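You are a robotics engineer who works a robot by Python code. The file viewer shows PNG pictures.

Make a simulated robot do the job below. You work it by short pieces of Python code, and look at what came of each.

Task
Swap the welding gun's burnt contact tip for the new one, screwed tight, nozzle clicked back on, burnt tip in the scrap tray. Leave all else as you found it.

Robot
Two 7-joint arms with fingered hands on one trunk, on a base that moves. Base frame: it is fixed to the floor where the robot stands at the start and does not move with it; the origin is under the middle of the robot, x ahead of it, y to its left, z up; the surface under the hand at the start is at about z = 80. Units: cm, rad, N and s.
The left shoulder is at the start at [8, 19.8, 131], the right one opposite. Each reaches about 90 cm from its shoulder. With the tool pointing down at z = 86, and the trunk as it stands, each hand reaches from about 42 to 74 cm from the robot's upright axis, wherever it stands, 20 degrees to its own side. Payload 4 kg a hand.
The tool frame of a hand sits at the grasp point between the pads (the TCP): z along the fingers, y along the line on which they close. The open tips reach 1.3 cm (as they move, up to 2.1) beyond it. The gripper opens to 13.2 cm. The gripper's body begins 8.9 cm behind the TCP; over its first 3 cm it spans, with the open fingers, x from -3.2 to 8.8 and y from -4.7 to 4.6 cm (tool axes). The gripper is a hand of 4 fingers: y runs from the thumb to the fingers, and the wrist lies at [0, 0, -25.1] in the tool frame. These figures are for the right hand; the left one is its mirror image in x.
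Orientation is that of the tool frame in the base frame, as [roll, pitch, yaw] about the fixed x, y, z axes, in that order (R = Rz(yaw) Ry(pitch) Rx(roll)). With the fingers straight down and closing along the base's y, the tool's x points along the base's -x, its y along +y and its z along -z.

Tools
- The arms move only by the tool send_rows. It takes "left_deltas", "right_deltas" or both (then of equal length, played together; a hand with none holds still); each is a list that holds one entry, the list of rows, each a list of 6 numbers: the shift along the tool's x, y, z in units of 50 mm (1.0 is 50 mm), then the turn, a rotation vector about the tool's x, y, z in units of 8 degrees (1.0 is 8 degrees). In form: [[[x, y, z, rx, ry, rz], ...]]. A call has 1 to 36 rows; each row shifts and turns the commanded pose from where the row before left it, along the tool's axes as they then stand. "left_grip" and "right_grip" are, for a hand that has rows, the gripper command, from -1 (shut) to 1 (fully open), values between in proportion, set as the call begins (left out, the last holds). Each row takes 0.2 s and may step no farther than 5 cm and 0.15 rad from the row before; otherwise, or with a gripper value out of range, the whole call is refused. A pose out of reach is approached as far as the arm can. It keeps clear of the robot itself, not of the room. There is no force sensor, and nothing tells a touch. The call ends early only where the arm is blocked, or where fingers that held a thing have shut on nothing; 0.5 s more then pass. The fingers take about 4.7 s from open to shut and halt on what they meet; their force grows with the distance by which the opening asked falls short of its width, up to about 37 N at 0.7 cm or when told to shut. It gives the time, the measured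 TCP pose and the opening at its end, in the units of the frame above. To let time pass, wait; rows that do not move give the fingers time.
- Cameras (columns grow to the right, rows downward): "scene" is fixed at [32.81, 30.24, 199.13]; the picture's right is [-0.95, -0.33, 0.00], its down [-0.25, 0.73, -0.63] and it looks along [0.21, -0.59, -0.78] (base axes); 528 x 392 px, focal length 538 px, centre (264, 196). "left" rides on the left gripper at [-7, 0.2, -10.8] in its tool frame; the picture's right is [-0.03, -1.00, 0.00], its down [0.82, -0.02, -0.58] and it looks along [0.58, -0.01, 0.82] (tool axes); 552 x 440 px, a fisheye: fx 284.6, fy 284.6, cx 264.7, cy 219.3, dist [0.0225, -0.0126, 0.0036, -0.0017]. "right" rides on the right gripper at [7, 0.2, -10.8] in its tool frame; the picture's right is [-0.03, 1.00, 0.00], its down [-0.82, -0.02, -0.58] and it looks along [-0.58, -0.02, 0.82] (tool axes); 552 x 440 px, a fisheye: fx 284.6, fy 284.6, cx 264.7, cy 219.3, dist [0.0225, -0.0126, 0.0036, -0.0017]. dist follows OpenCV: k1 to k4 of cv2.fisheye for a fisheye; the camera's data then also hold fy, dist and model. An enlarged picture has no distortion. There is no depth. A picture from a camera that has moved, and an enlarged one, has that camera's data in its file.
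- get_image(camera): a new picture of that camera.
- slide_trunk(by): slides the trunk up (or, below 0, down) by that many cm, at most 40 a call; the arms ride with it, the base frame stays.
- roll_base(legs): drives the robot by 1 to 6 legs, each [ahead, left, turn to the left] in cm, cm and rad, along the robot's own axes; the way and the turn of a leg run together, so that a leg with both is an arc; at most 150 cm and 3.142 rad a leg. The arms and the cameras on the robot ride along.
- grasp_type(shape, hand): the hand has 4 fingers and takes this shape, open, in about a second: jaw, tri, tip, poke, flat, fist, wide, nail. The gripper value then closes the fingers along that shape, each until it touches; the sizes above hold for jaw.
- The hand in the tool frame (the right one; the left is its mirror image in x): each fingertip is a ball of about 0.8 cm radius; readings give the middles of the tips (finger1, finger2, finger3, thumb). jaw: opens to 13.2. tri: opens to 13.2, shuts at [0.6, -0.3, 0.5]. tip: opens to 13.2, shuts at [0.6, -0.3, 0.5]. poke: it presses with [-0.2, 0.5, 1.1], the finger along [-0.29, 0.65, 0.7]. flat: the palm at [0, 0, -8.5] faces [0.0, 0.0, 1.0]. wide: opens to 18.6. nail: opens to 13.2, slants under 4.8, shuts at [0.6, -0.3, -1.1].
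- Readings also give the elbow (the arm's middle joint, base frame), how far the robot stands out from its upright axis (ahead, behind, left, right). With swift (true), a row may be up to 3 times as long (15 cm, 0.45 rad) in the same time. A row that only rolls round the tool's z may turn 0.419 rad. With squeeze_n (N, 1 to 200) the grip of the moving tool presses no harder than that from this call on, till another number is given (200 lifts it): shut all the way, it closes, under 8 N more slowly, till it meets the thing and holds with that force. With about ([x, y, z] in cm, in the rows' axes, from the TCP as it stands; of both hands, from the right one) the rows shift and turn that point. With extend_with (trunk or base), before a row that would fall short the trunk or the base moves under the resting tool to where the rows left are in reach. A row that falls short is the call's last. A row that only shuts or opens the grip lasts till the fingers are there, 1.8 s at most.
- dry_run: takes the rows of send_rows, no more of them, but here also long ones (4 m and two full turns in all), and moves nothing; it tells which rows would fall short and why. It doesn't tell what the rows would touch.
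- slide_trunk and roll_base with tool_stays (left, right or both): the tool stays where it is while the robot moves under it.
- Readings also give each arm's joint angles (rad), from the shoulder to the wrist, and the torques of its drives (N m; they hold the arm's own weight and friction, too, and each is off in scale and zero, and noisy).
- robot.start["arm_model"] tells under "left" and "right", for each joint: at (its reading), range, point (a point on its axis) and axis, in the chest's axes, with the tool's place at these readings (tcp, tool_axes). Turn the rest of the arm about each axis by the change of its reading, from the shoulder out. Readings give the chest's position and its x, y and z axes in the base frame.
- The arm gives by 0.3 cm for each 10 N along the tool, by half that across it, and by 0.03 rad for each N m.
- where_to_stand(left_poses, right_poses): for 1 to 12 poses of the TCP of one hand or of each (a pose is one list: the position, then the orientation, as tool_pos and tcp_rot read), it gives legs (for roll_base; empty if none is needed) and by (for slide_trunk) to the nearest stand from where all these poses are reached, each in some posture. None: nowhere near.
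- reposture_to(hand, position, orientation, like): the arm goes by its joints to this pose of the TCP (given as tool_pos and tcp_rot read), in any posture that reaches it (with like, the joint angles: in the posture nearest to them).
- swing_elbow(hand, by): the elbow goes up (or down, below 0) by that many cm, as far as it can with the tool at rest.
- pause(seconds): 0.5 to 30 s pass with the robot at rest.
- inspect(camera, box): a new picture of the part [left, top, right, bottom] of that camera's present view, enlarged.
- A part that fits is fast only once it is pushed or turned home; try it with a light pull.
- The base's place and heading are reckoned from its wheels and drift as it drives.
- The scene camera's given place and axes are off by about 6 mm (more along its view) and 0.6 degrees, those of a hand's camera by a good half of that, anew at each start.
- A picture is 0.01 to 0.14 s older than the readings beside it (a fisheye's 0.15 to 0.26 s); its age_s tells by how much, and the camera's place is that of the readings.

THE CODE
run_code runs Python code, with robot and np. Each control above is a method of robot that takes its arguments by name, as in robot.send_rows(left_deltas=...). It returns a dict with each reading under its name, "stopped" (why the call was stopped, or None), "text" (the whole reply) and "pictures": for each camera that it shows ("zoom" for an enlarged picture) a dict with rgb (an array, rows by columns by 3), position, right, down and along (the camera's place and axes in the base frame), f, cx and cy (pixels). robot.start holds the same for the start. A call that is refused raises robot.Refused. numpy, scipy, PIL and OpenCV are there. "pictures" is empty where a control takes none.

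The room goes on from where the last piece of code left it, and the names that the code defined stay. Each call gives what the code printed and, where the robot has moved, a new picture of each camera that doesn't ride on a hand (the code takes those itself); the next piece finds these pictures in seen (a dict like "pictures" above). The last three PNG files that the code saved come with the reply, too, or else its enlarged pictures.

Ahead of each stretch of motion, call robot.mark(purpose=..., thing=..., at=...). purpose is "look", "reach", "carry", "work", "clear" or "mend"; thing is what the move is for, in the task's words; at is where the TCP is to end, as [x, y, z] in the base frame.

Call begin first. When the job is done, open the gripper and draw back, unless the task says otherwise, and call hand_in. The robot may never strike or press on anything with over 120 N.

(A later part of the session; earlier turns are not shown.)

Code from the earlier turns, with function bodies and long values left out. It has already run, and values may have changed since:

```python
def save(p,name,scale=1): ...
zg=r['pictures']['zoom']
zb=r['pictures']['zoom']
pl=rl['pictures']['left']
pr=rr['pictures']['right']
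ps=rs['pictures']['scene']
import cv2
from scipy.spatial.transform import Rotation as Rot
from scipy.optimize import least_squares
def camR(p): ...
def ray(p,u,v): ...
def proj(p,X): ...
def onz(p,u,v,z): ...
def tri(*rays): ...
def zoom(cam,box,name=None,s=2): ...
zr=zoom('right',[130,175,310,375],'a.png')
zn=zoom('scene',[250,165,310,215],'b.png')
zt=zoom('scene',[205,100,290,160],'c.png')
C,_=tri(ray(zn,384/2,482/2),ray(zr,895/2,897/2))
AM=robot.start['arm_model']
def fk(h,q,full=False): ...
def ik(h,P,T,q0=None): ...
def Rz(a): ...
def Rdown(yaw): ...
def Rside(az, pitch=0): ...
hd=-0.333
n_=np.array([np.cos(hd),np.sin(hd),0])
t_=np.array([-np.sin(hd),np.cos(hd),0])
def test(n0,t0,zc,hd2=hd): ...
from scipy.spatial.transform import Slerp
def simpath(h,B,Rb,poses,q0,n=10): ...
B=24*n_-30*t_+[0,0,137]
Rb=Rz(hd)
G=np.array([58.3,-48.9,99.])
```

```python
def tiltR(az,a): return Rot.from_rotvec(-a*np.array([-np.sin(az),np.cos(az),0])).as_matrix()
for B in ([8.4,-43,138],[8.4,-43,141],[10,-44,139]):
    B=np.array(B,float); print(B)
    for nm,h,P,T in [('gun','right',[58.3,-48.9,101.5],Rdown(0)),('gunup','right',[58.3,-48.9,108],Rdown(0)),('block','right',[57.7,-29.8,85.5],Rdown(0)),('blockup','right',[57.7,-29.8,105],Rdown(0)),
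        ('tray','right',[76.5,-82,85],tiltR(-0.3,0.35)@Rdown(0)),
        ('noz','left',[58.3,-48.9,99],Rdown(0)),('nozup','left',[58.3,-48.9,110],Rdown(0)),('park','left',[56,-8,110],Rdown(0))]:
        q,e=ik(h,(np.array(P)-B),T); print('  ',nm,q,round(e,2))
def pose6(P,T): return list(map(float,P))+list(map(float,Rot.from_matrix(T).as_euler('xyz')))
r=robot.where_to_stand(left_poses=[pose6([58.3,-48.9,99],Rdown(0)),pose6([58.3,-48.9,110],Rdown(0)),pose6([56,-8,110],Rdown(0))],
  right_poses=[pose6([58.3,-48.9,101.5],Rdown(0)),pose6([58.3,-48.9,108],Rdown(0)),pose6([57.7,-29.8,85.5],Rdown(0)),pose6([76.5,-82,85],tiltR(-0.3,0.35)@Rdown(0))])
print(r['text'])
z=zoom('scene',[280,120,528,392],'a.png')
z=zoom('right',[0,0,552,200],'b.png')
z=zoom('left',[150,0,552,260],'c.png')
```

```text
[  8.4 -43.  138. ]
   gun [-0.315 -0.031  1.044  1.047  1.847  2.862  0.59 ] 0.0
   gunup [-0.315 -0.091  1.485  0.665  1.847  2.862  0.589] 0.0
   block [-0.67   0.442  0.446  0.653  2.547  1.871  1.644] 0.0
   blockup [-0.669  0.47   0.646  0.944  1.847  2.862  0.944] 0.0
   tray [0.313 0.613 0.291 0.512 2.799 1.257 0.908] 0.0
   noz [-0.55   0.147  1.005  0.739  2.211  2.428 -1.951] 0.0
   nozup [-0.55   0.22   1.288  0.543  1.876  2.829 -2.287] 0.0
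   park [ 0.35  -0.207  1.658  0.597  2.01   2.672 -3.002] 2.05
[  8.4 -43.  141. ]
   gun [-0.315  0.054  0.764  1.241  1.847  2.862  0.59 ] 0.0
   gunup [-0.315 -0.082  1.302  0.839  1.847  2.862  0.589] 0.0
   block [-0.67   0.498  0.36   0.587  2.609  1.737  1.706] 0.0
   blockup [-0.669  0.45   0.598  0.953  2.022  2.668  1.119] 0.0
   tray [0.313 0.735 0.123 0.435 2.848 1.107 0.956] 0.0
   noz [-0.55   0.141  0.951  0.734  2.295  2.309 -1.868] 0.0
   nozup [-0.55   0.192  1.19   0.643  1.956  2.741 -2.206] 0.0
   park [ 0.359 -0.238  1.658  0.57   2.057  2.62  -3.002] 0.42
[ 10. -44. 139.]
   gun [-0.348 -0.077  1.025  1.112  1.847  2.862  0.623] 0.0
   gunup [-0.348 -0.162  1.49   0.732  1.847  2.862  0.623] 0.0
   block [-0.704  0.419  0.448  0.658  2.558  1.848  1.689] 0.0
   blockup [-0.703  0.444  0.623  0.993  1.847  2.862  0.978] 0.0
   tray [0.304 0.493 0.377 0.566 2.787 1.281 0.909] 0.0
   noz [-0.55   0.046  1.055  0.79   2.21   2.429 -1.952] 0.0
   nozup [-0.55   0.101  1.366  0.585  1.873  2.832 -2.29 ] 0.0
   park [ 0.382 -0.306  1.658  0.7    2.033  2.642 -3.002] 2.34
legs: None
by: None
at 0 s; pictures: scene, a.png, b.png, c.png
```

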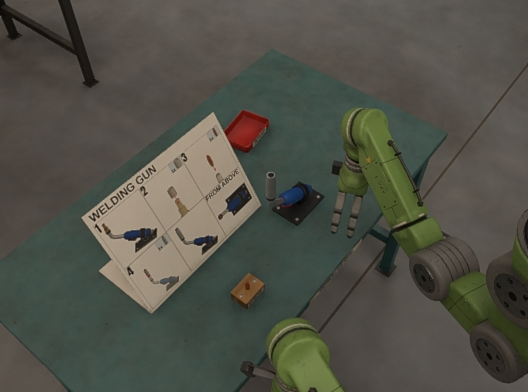

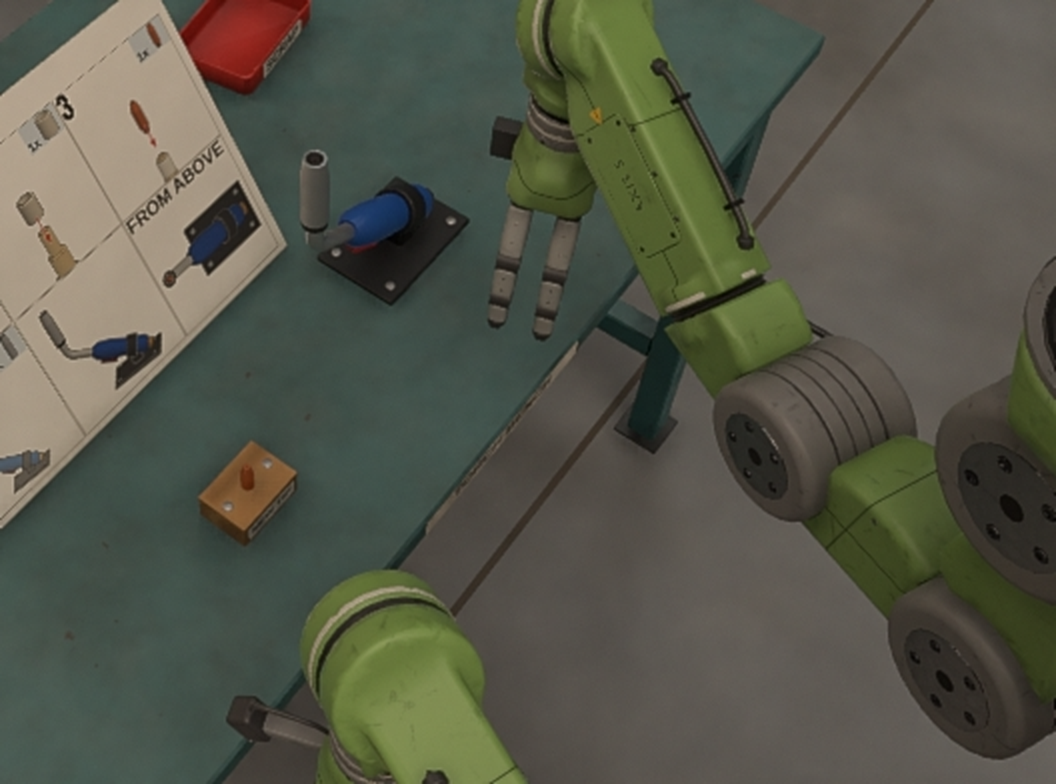

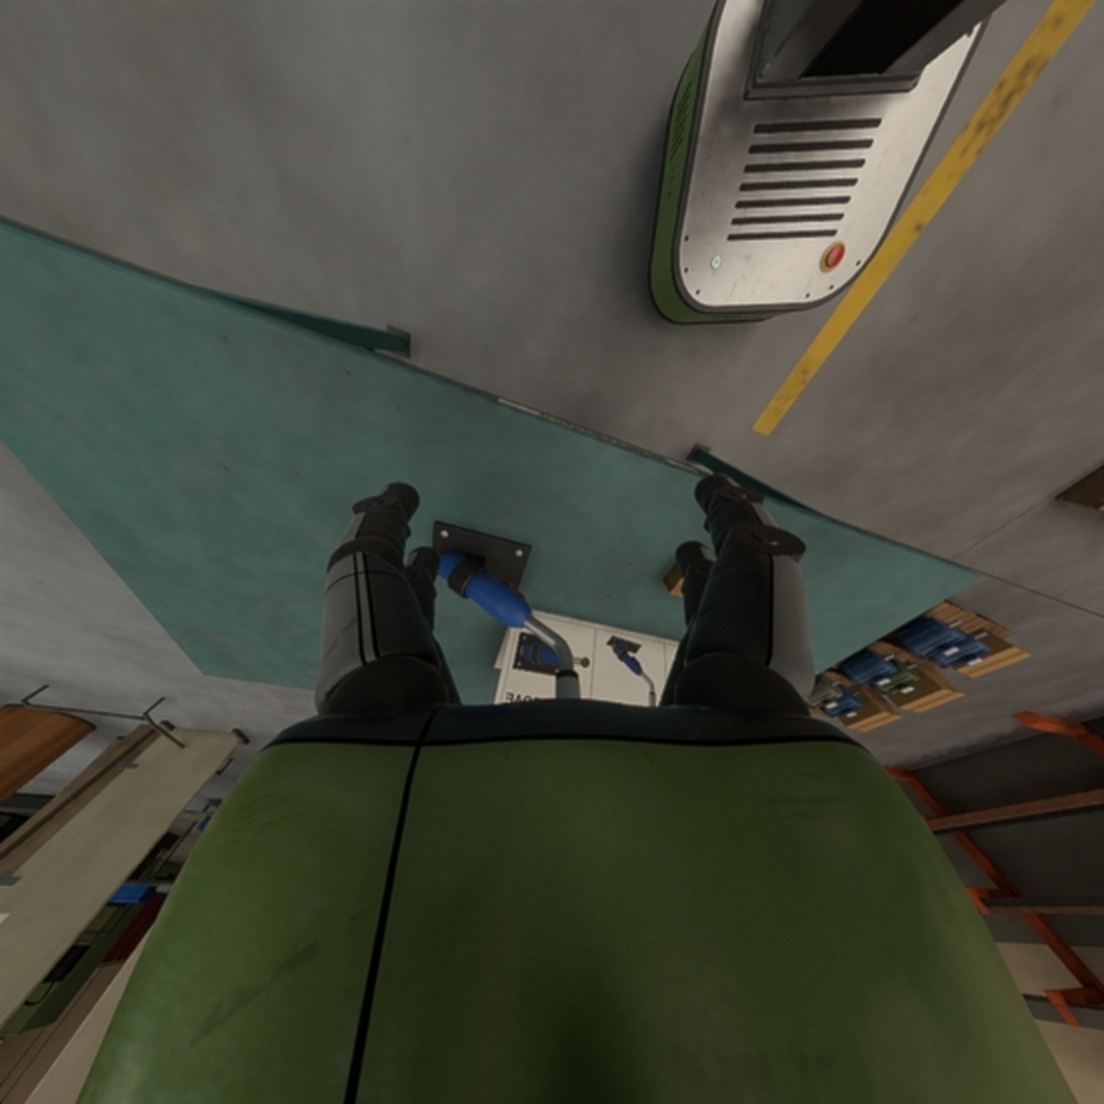

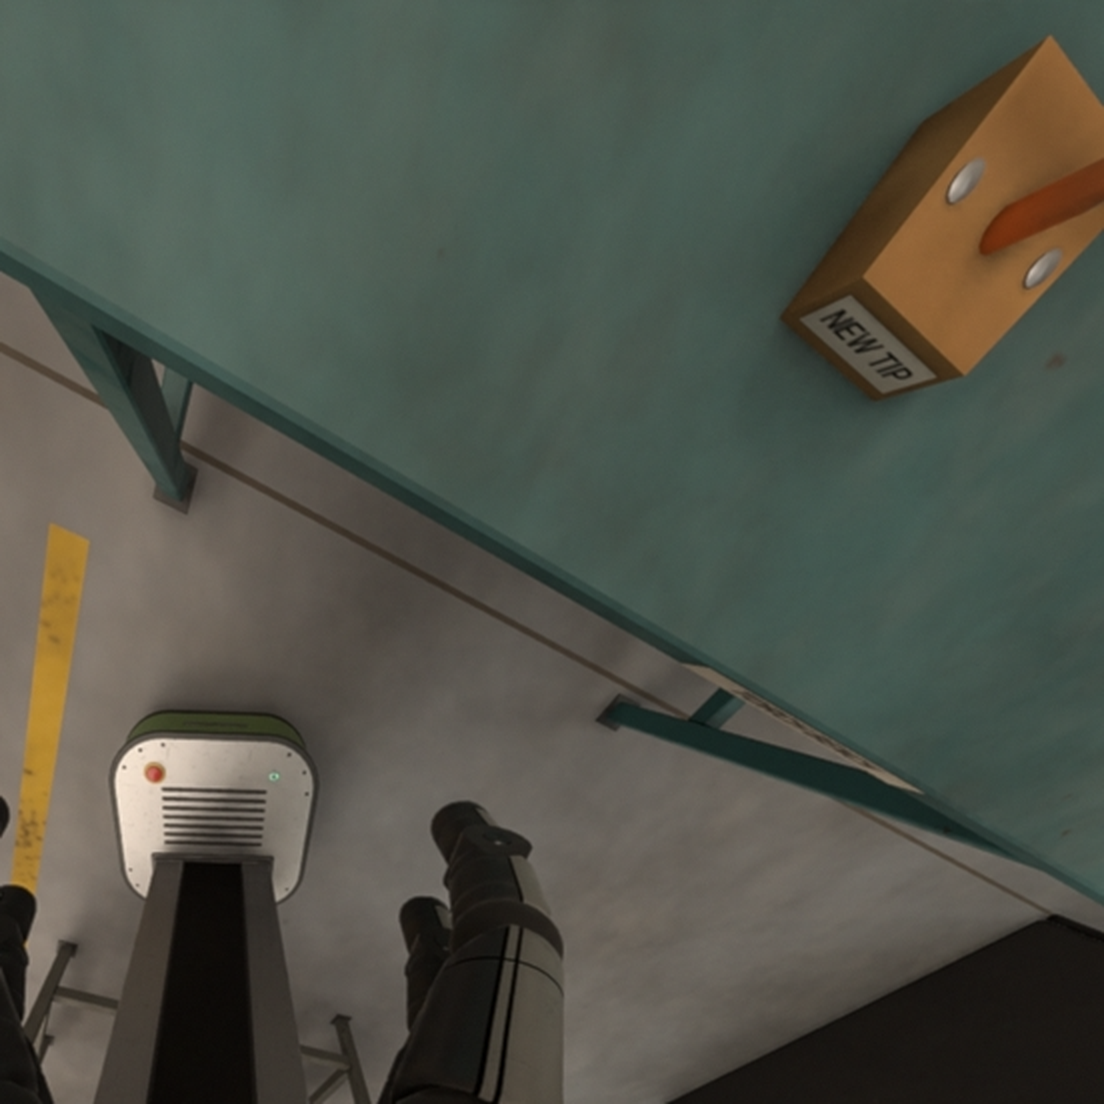

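```python
def rectify(p,O,ex,ey,w,h,res=40):
    us,vs=np.meshgrid(np.arange(int(w*res))/res,np.arange(int(h*res))/res)
    X=np.array(O)+us.reshape(-1,1)*ex+vs.reshape(-1,1)*ey
    m=proj(p,X).reshape(us.shape+(2,)).astype(np.float32)
    return cv2.remap(np.asarray(p['rgb']).astype(np.uint8),m[...,0],m[...,1],cv2.INTER_CUBIC)
print('leg foot',onz(ps,772/2,538/2,0), onz(pl,958/2,255/2,0), onz(pr,265/2,72/2,0))
z1=zoom('scene',[300,232,370,312],'a.png')
z2=zoom('left',[485,100,552,180],'b.png')
for kw in [dict(left_poses=[pose6([58.3,-48.9,99],Rdown(0)),pose6([58.3,-48.9,110],Rdown(0))],right_poses=[pose6([58.3,-48.9,101.5],Rdown(0)),pose6([58.3,-48.9,108],Rdown(0)),pose6([57.7,-29.8,85.5],Rdown(0))]),
           dict(right_poses=[pose6([58.3,-48.9,101.5],Rdown(0)),pose6([57.7,-29.8,85.5],Rdown(0)),pose6([76.5,-82,85],tiltR(-0.3,0.35)@Rdown(0))])]:
    print(robot.where_to_stand(**kw)['text'])
print('base front',onz(pl,520/2,243/2,30),onz(pl,520/2,213/2,10),onz(pl,655/2,310/2,30))
```

```text
leg foot [  22.896 -101.249    0.   ] [  23.701 -101.894    0.   ] [ 23.918 -99.105   0.   ]
legs: None
by: None
legs: [[30.0, -37.5, 0.0]]
by: 10.0
base front [23.599 -0.302 30.   ] [23.499  0.014 10.   ] [ 14.035 -20.927  30.   ]
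at 0 s; pictures: scene, a.png, b.png
```

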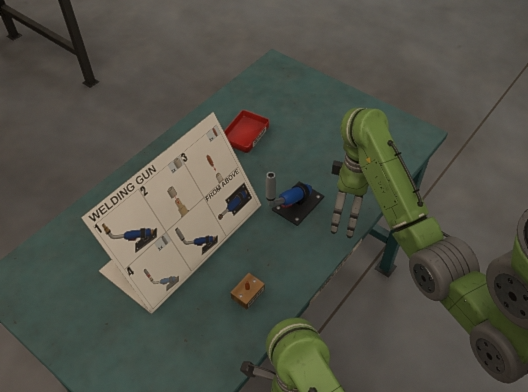

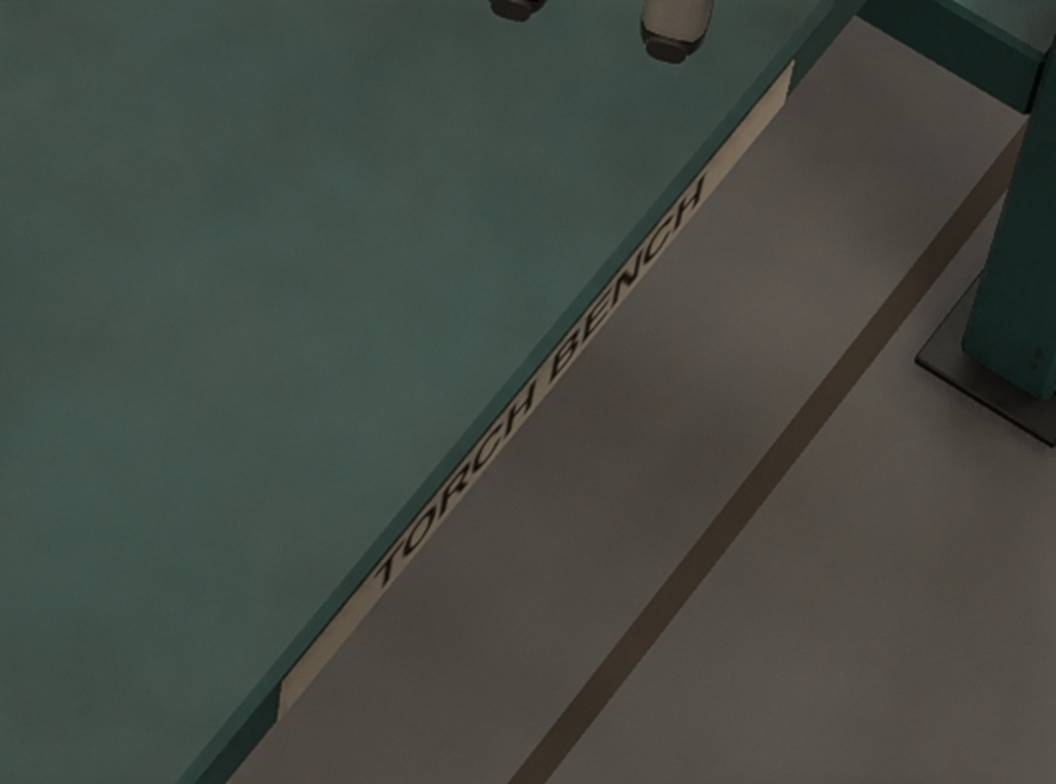

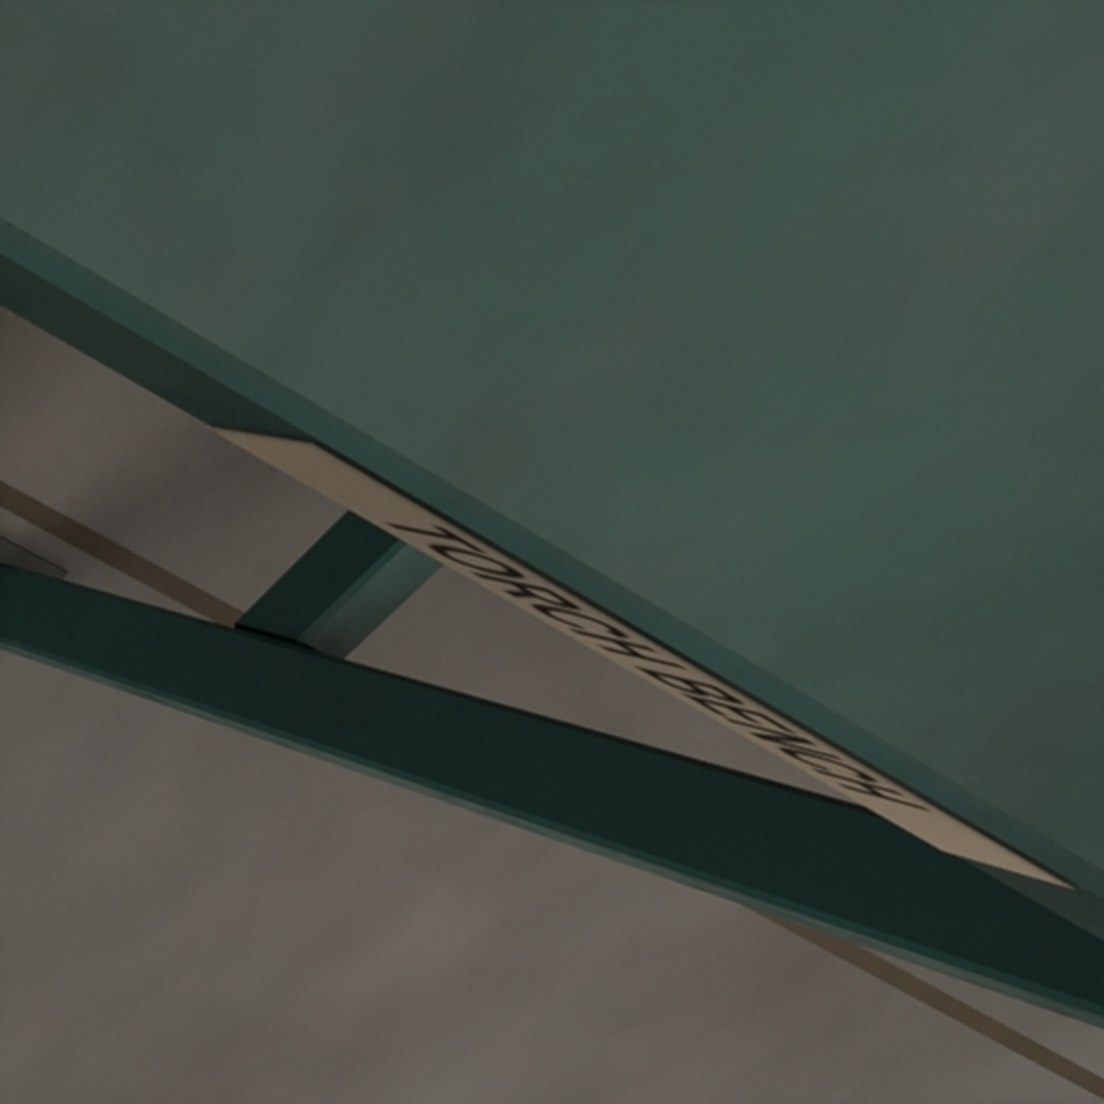

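```python
U=np.deg2rad(8)
def rd(): return robot.get_image(camera='scene')
def pose(r,h): return np.array(r[h+'_tool_pos'],float),Rot.from_euler('xyz',r[h+'_tcp_rot']).as_matrix()
def to_rows(P0,T0,seq):
    rows=[];P,T=P0,T0
    for P1,T1 in seq:
        rows.append([float(x) for x in np.r_[T.T@(np.array(P1)-P)/5,Rot.from_matrix(T.T@T1).as_rotvec()/U]]); P,T=np.array(P1,float),T1
    return rows
print(rd().keys())
off=np.array([9,-43,10.])
Pl,Tl=pose(robot.start,'left'); Pr,Tr=pose(robot.start,'right')
L=[([58.3,-48.9,108],Rdown(0.5)),([58.3,-48.9,100],Rdown(0.5)),([58.3,-48.9,110],Rdown(0.5)),([58,-6,110],Rdown(0.5))]
print(robot.dry_run(left_deltas=[to_rows(Pl,Tl,[(np.array(p)-off,T) for p,T in L])])['text'])
Rr=[(Pr+off,Tr),([58.3,-48.9,108],Rdown(0)),([58.3,-48.9,101.5],Rdown(-2.0)),([58.3,-48.9,101.5],Rdown(0)),([58.3,-48.9,106],Rdown(0)),([66,-75,100],Rdown(0)),([76.5,-82,85],tiltR(-0.3,0.35)@Rdown(0)),([50,-70,108],Rdown(0)),([54,-32,106],Rdown(0)),([57.7,-29.8,85.5],Rdown(0))]
LL=[([58,-6,110],Rdown(0.5))]*len(Rr)
print(robot.dry_run(left_deltas=[to_rows(Pl,Tl,[(np.array(p)-off,T) for p,T in LL])],right_deltas=[to_rows(Pr,Tr,[(np.array(p)-off,T) for p,T in Rr])])['text'])
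```

```text
dict_keys(['stopped', 'text', 'taken', 'pictures'])
every row is in reach
left fingertips at the last pose, as now bent (base frame): [[46.9, 44.4, 99.6], [43.8, 42.7, 99.6], [50.9, 29.7, 99.6], [54.0, 31.4, 99.6]]
left hand would fall short: row 1 (row 1: joint 3, 6 at its end (1 is at the shoulder); short by 37.2 cm and 0.471 rad; another posture of the arm reaches the last pose; with extend_with the robot looks for a place from which the rows are in reach)
right hand would fall short: row 8, 9, 10 (row 8: joint 3, 6 at its end (1 is at the shoulder); short by 0.5 cm and 0.0 rad; no clear posture reaches the last pose from here; it does with the base 7.1 cm ahead and -7.1 to the left and the trunk moved by -15.0; it does with the tool turned by [0.0, -0.524, 0.0] rad about the base axes; with extend_with the robot looks for a place from which the rows are in reach)
left fingertips at the last pose, as now bent (base frame): [[46.9, 44.4, 99.6], [43.8, 42.7, 99.6], [50.9, 29.7, 99.6], [54.0, 31.4, 99.6]]
right fingertips at the last pose, as now bent (base frame): [[46.7, 20.7, 75.1], [50.3, 20.7, 75.1], [50.3, 5.9, 75.1], [46.7, 5.9, 75.1]]
at 0 s; pictures: scene
```

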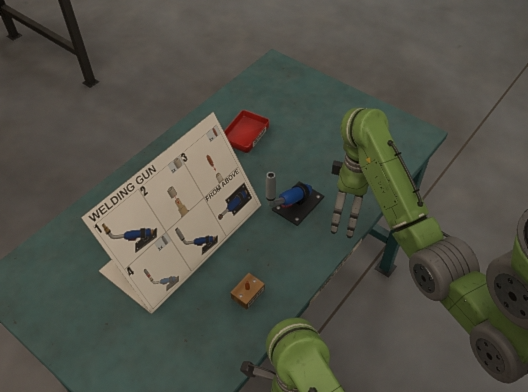

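```python
Rr=[(Pr+off,Tr),(Pr+off,Tr),([58.3,-70,108],Rdown(0)),([58.3,-48.9,108],Rdown(0)),([58.3,-48.9,101.5],Rdown(-2.0)),([58.3,-48.9,106],Rdown(0)),([66,-75,100],Rdown(0)),([76.5,-82,85],tiltR(-0.3,0.35)@Rdown(0)),([62,-70,106],Rdown(0)),([57,-32,106],Rdown(0)),([57.7,-29.8,85.5],Rdown(0))]
LL=[([58.3,-48.9,108],Rdown(0.5))]+[([60,-4,110],Rdown(0.5))]*(len(Rr)-1)
print(robot.dry_run(left_deltas=[to_rows(Pl,Tl,[(np.array(p)-off,T) for p,T in LL])],right_deltas=[to_rows(Pr,Tr,[(np.array(p)-off,T) for p,T in Rr])])['text'])
```

```text
every row is in reach
left fingertips at the last pose, as now bent (base frame): [[48.9, 46.4, 99.6], [45.8, 44.7, 99.6], [52.9, 31.7, 99.6], [56.0, 33.4, 99.6]]
right fingertips at the last pose, as now bent (base frame): [[46.7, 20.7, 75.1], [50.3, 20.7, 75.1], [50.3, 5.9, 75.2], [46.7, 5.9, 75.1]]
at 0 s; pictures: scene
```

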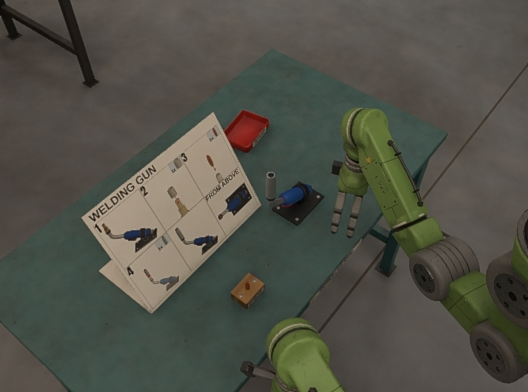

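```python
cal0={'left':zoom('left',[100,140,440,270]),'right':zoom('right',[100,130,440,260])}
robot.mark(purpose='reach',thing='nozzle',at=[47.8,-44.3,108.6])
r=robot.slide_trunk(by=10); print(r['stopped'])
r=robot.roll_base(legs=[[9,-43,0]]); print(r['text']); last=r
pl1=robot.get_image(camera='left')['pictures']['left']; save(pl1,'a.png',2)
pr1=robot.get_image(camera='right')['pictures']['right']; save(pr1,'b.png',2)
```

```text
None
time_s: 5.3
left_tool_pos: [47.51, -43.89, 108.59]
left_tcp_rot: [3.138, -0.003, 3.135]
left_finger_gap: 13.18
left_shape: jaw
left_fingertips: [[-1.79, 7.32, 0.5], [1.77, 7.4, 0.48], [1.83, -7.35, 0.5], [-1.85, -7.4, 0.52]]
left_joint angles: [-0.6, -0.517, 1.674, 0.901, 1.857, 2.85, -2.257]
left_joint torques: [-0.25, 7.56, 12.08, 7.78, 0.02, -0.11, 0.05]
left_elbow: [23.76, -27.26, 122.64]
right_tool_pos: [47.75, -92.43, 108.58]
right_tcp_rot: [3.139, -0.003, 3.131]
right_finger_gap: 13.19
right_shape: jaw
right_fingertips: [[1.77, 7.4, 0.53], [-1.83, 7.43, 0.48], [-1.74, -7.4, 0.5], [1.76, -7.4, 0.46]]
right_joint angles: [0.761, -0.143, 1.422, 0.778, 1.859, 2.848, -0.473]
right_joint torques: [-0.52, 11.29, 12.69, 6.81, -0.15, 0.15, -0.1]
right_elbow: [27.22, -72.29, 122.77]
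trunk travel left (down, up): [-81.8, 2.2]
robot x, y, heading: [8.35, -42.36, -0.01]
stands out: [48.4, 27.5, 32.1, 58.2]
chest position: [8.98, -42.49, 140.73]
chest axes: [[1.0, -0.0098, -0.0019], [0.0098, 0.9999, 0.0023], [0.0019, -0.0024, 1.0]]
at 5 s; pictures: scene, a.png, b.png
```

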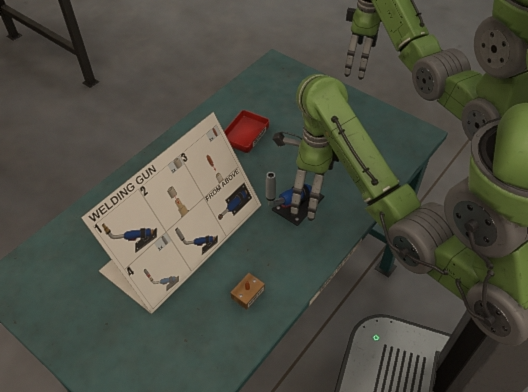

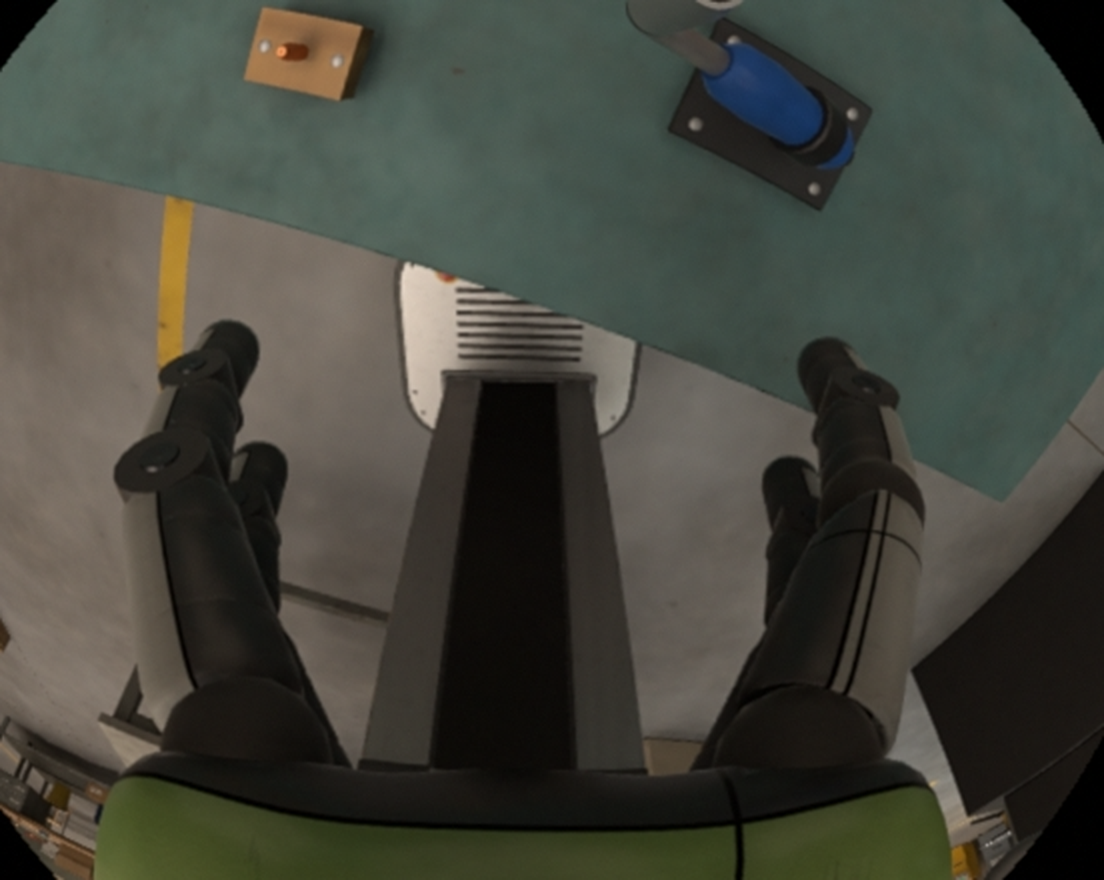

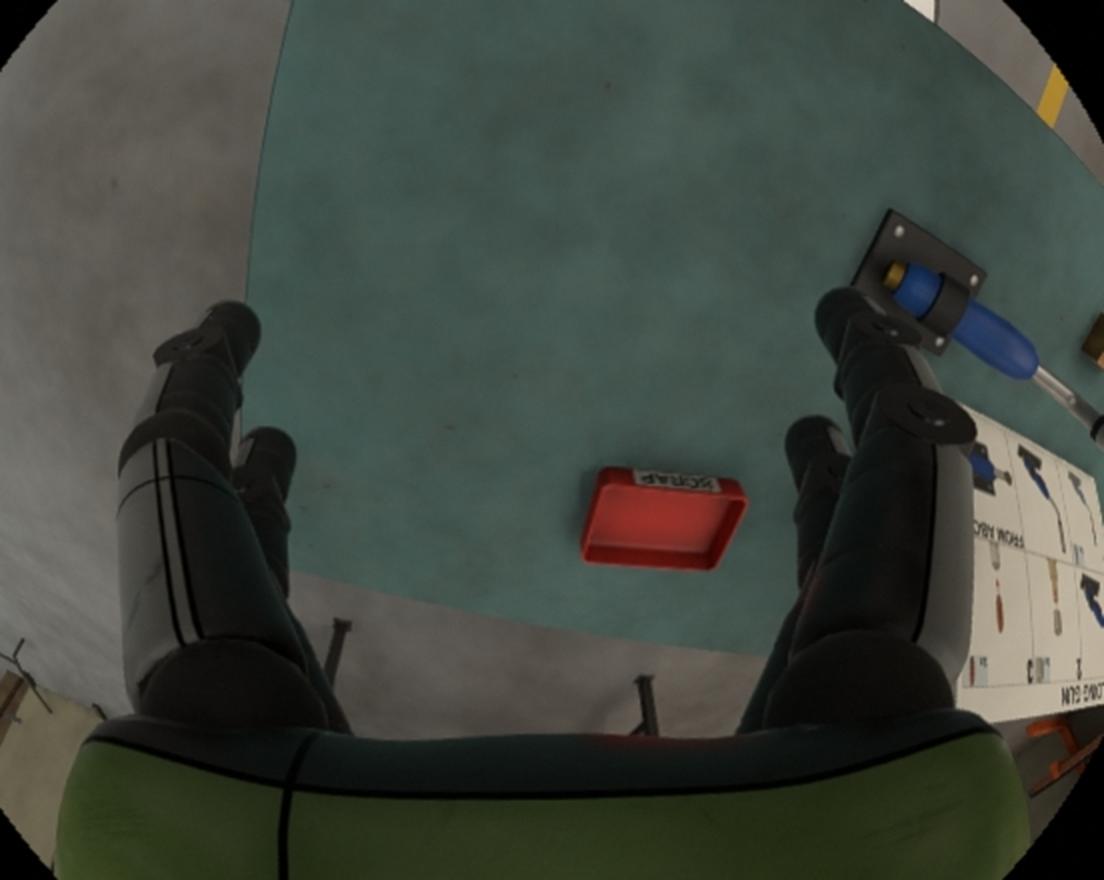

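```python
L1g=zoom('left',[305,0,440,110],'a.png')
L1b=zoom('left',[115,0,195,55],'b.png')
L1n=zoom('left',[310,0,390,20],'c.png')
R1t=zoom('right',[280,220,385,295]); R1g=zoom('right',[420,95,552,240]); R1n=zoom('right',[520,150,552,290])
for p in (L1g,L1b,L1n): print({k:v for k,v in p.items() if k!='rgb'})
```

```text
{'position': array([ 54.65, -43.87, 119.3 ]), 'right': array([ 0.015, -1.   , -0.002]), 'down': array([-0.816, -0.013,  0.579]), 'along': array([-0.579, -0.007, -0.816]), 'f': 715.3, 'cx': -107.2, 'cy': 833.0, 'age_s': 0.233}
{'position': array([ 54.65, -43.87, 119.3 ]), 'right': array([ 0.015, -1.   , -0.002]), 'down': array([-0.816, -0.013,  0.579]), 'along': array([-0.579, -0.007, -0.816]), 'f': 1190.7, 'cx': 886.0, 'cy': 1318.4, 'age_s': 0.233}
{'position': array([ 54.65, -43.87, 119.3 ]), 'right': array([ 0.015, -1.   , -0.002]), 'down': array([-0.816, -0.013,  0.579]), 'along': array([-0.579, -0.007, -0.816]), 'f': 1358.4, 'cx': -260.3, 'cy': 1558.2, 'age_s': 0.233}
at 5 s; pictures: a.png, b.png, c.png
```

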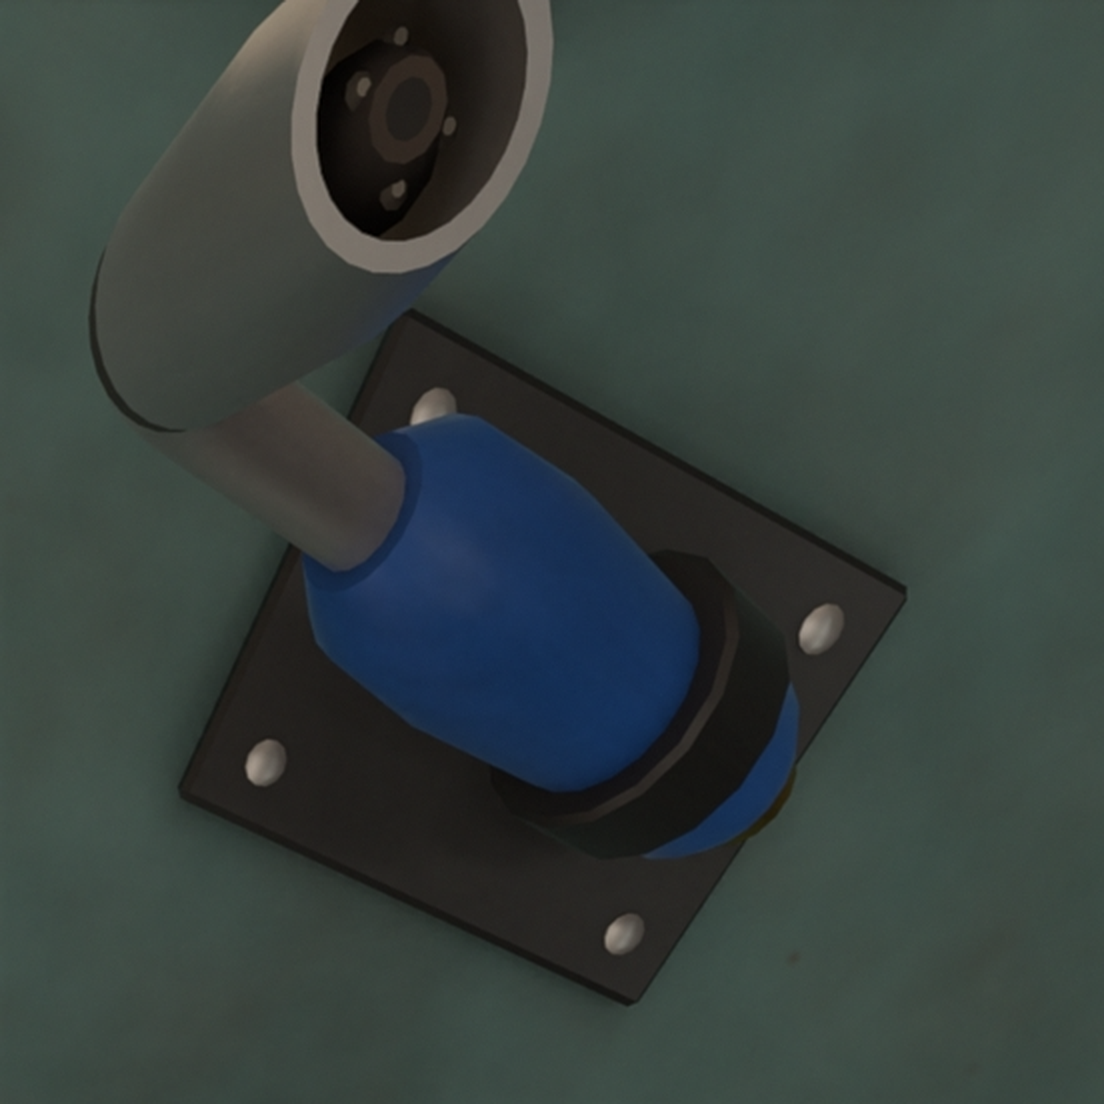

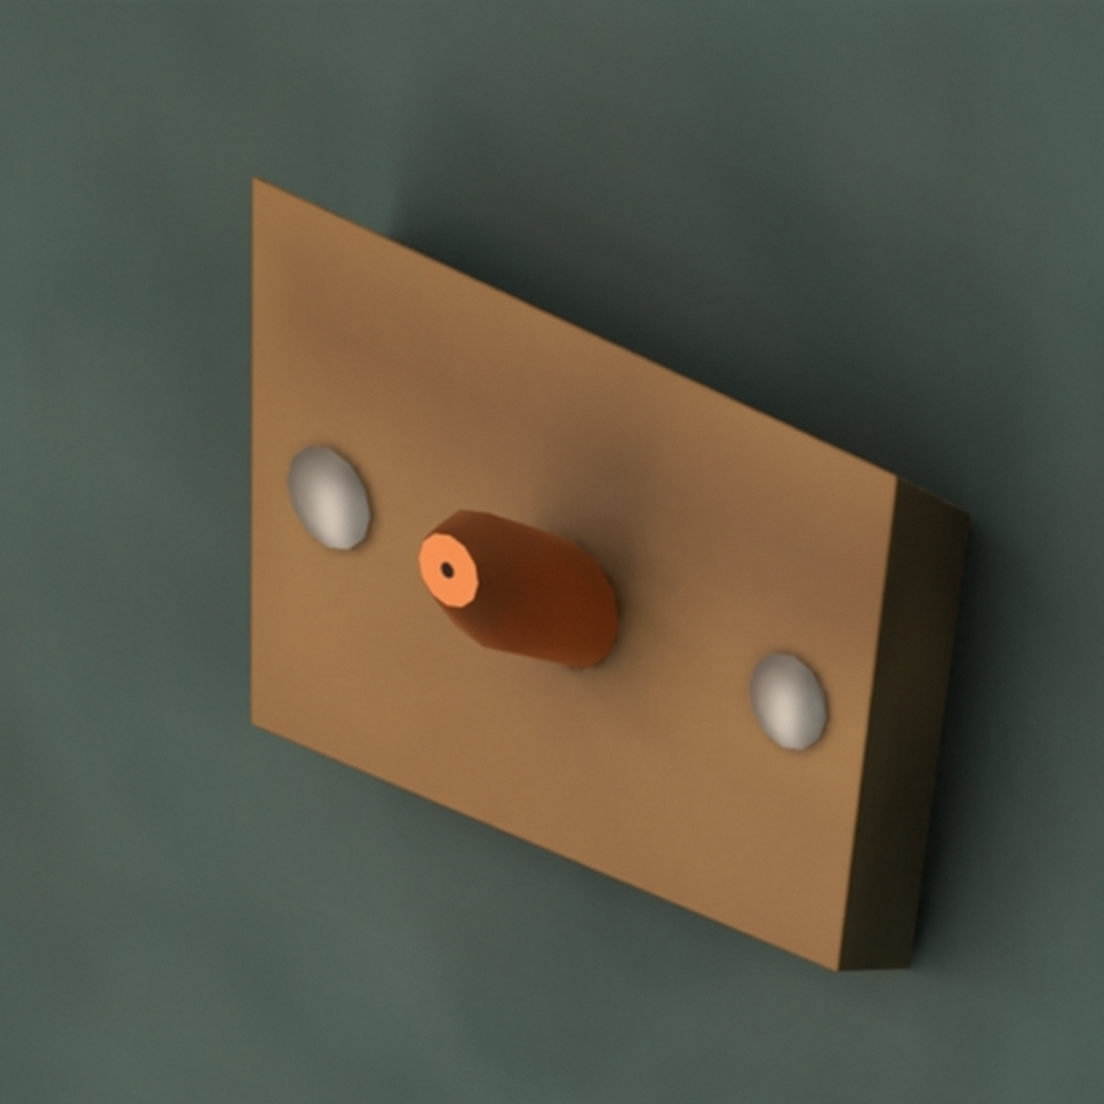

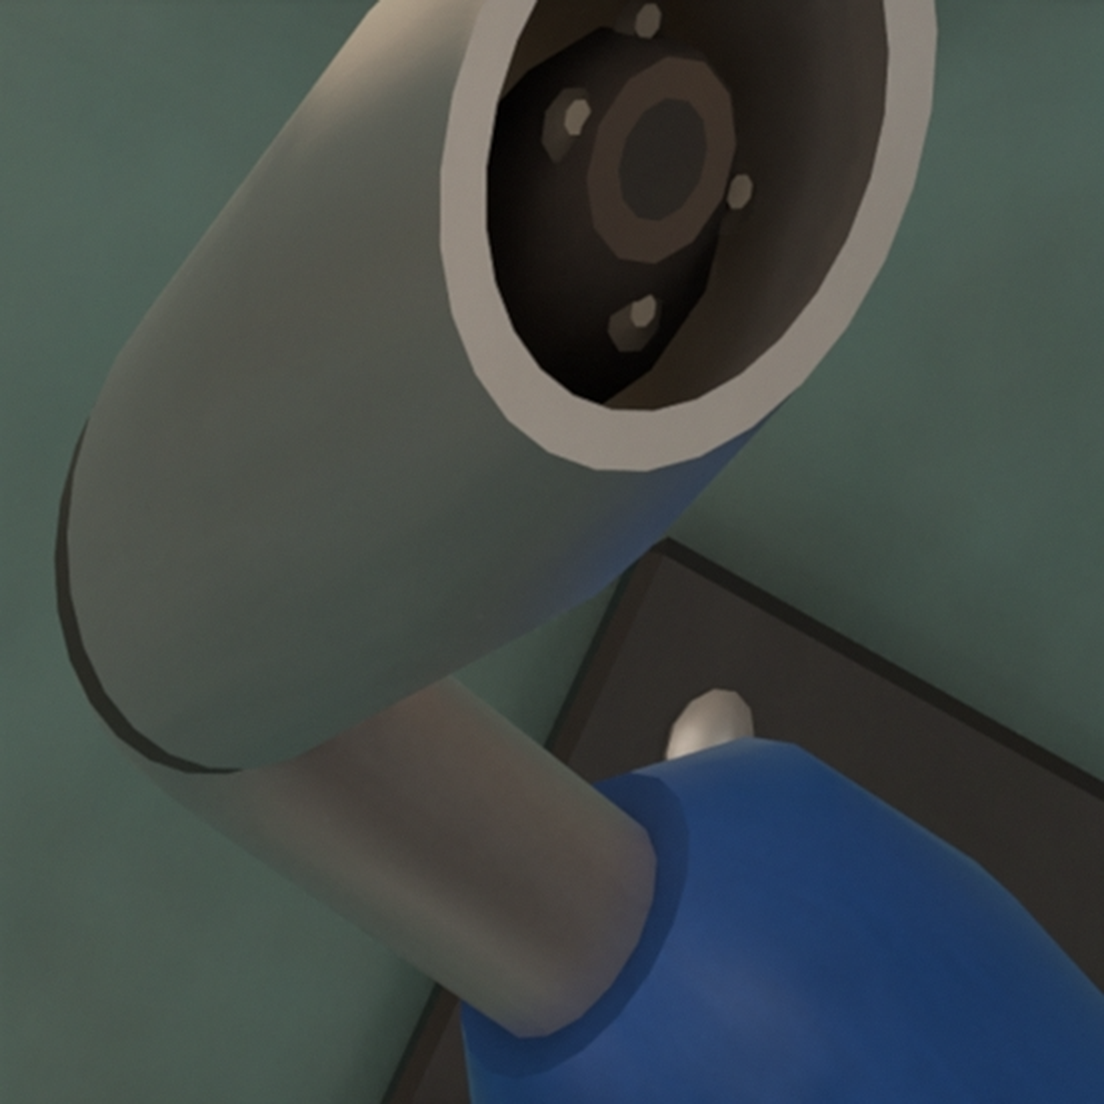

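```python
def r2(p,u,v): return ray(p,(u+0.5)/2-0.5,(v+0.5)/2-0.5)
print('burnt top',tri(r2(L1n,662,159),r2(zn,386,171)))
print('screw a',tri(r2(L1g,624,934),ray(zg,394,204)),tri(r2(L1g,624,934),r2(pr1,899,231)))
print('screw b',tri(r2(L1g,266,762),ray(zg,275,330)),tri(r2(L1g,266,762),r2(pr1,973,279)))
print('screw c',tri(r2(L1g,434,412),ray(zg,170,266)),tri(r2(L1g,434,412),r2(pr1,940,342)))
print('new top',tri(r2(L1b,447,569),ray(zb,245,156)))
print('blk screws',tri(r2(L1b,330,498),ray(zb,198,253)),tri(r2(L1b,789,701),ray(zb,295,147)))
print('blk corner',tri(r2(L1b,252,723),ray(zb,240,313)),tri(r2(L1b,838,970),ray(zb,369,171)),tri(r2(L1b,909,967),ray(zb,368,213)))
save(R1g,'a.png',2);save(R1n,'b.png',2);save(cal0['left'],'c.png',2)
```

```text
burnt top (array([ 57.993, -48.114, 104.9  ]), [0.194, 0.194])
screw a (array([ 49.464, -63.28 ,  82.863]), [0.29, 0.29]) (array([ 49.339, -64.035,  80.918]), [0.066, 0.066])
screw b (array([ 52.751, -54.261,  82.678]), [0.119, 0.119]) (array([ 52.652, -54.687,  80.842]), [0.12, 0.12])
screw c (array([ 58.574, -56.159,  82.968]), [0.012, 0.012]) (array([ 58.71 , -56.779,  81.038]), [0.087, 0.087])
new top (array([ 57.732, -29.844,  86.436]), [0.046, 0.046])
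blk screws (array([ 58.606, -27.426,  83.43 ]), [0.05, 0.05]) (array([ 56.871, -32.262,  83.576]), [0.038, 0.038])
blk corner (array([ 56.554, -25.815,  83.363]), [0.002, 0.002]) (array([ 54.241, -32.262,  83.458]), [0.019, 0.019]) (array([ 54.265, -32.265,  80.525]), [0.01, 0.01])
at 5 s; pictures: a.png, b.png, c.png
```

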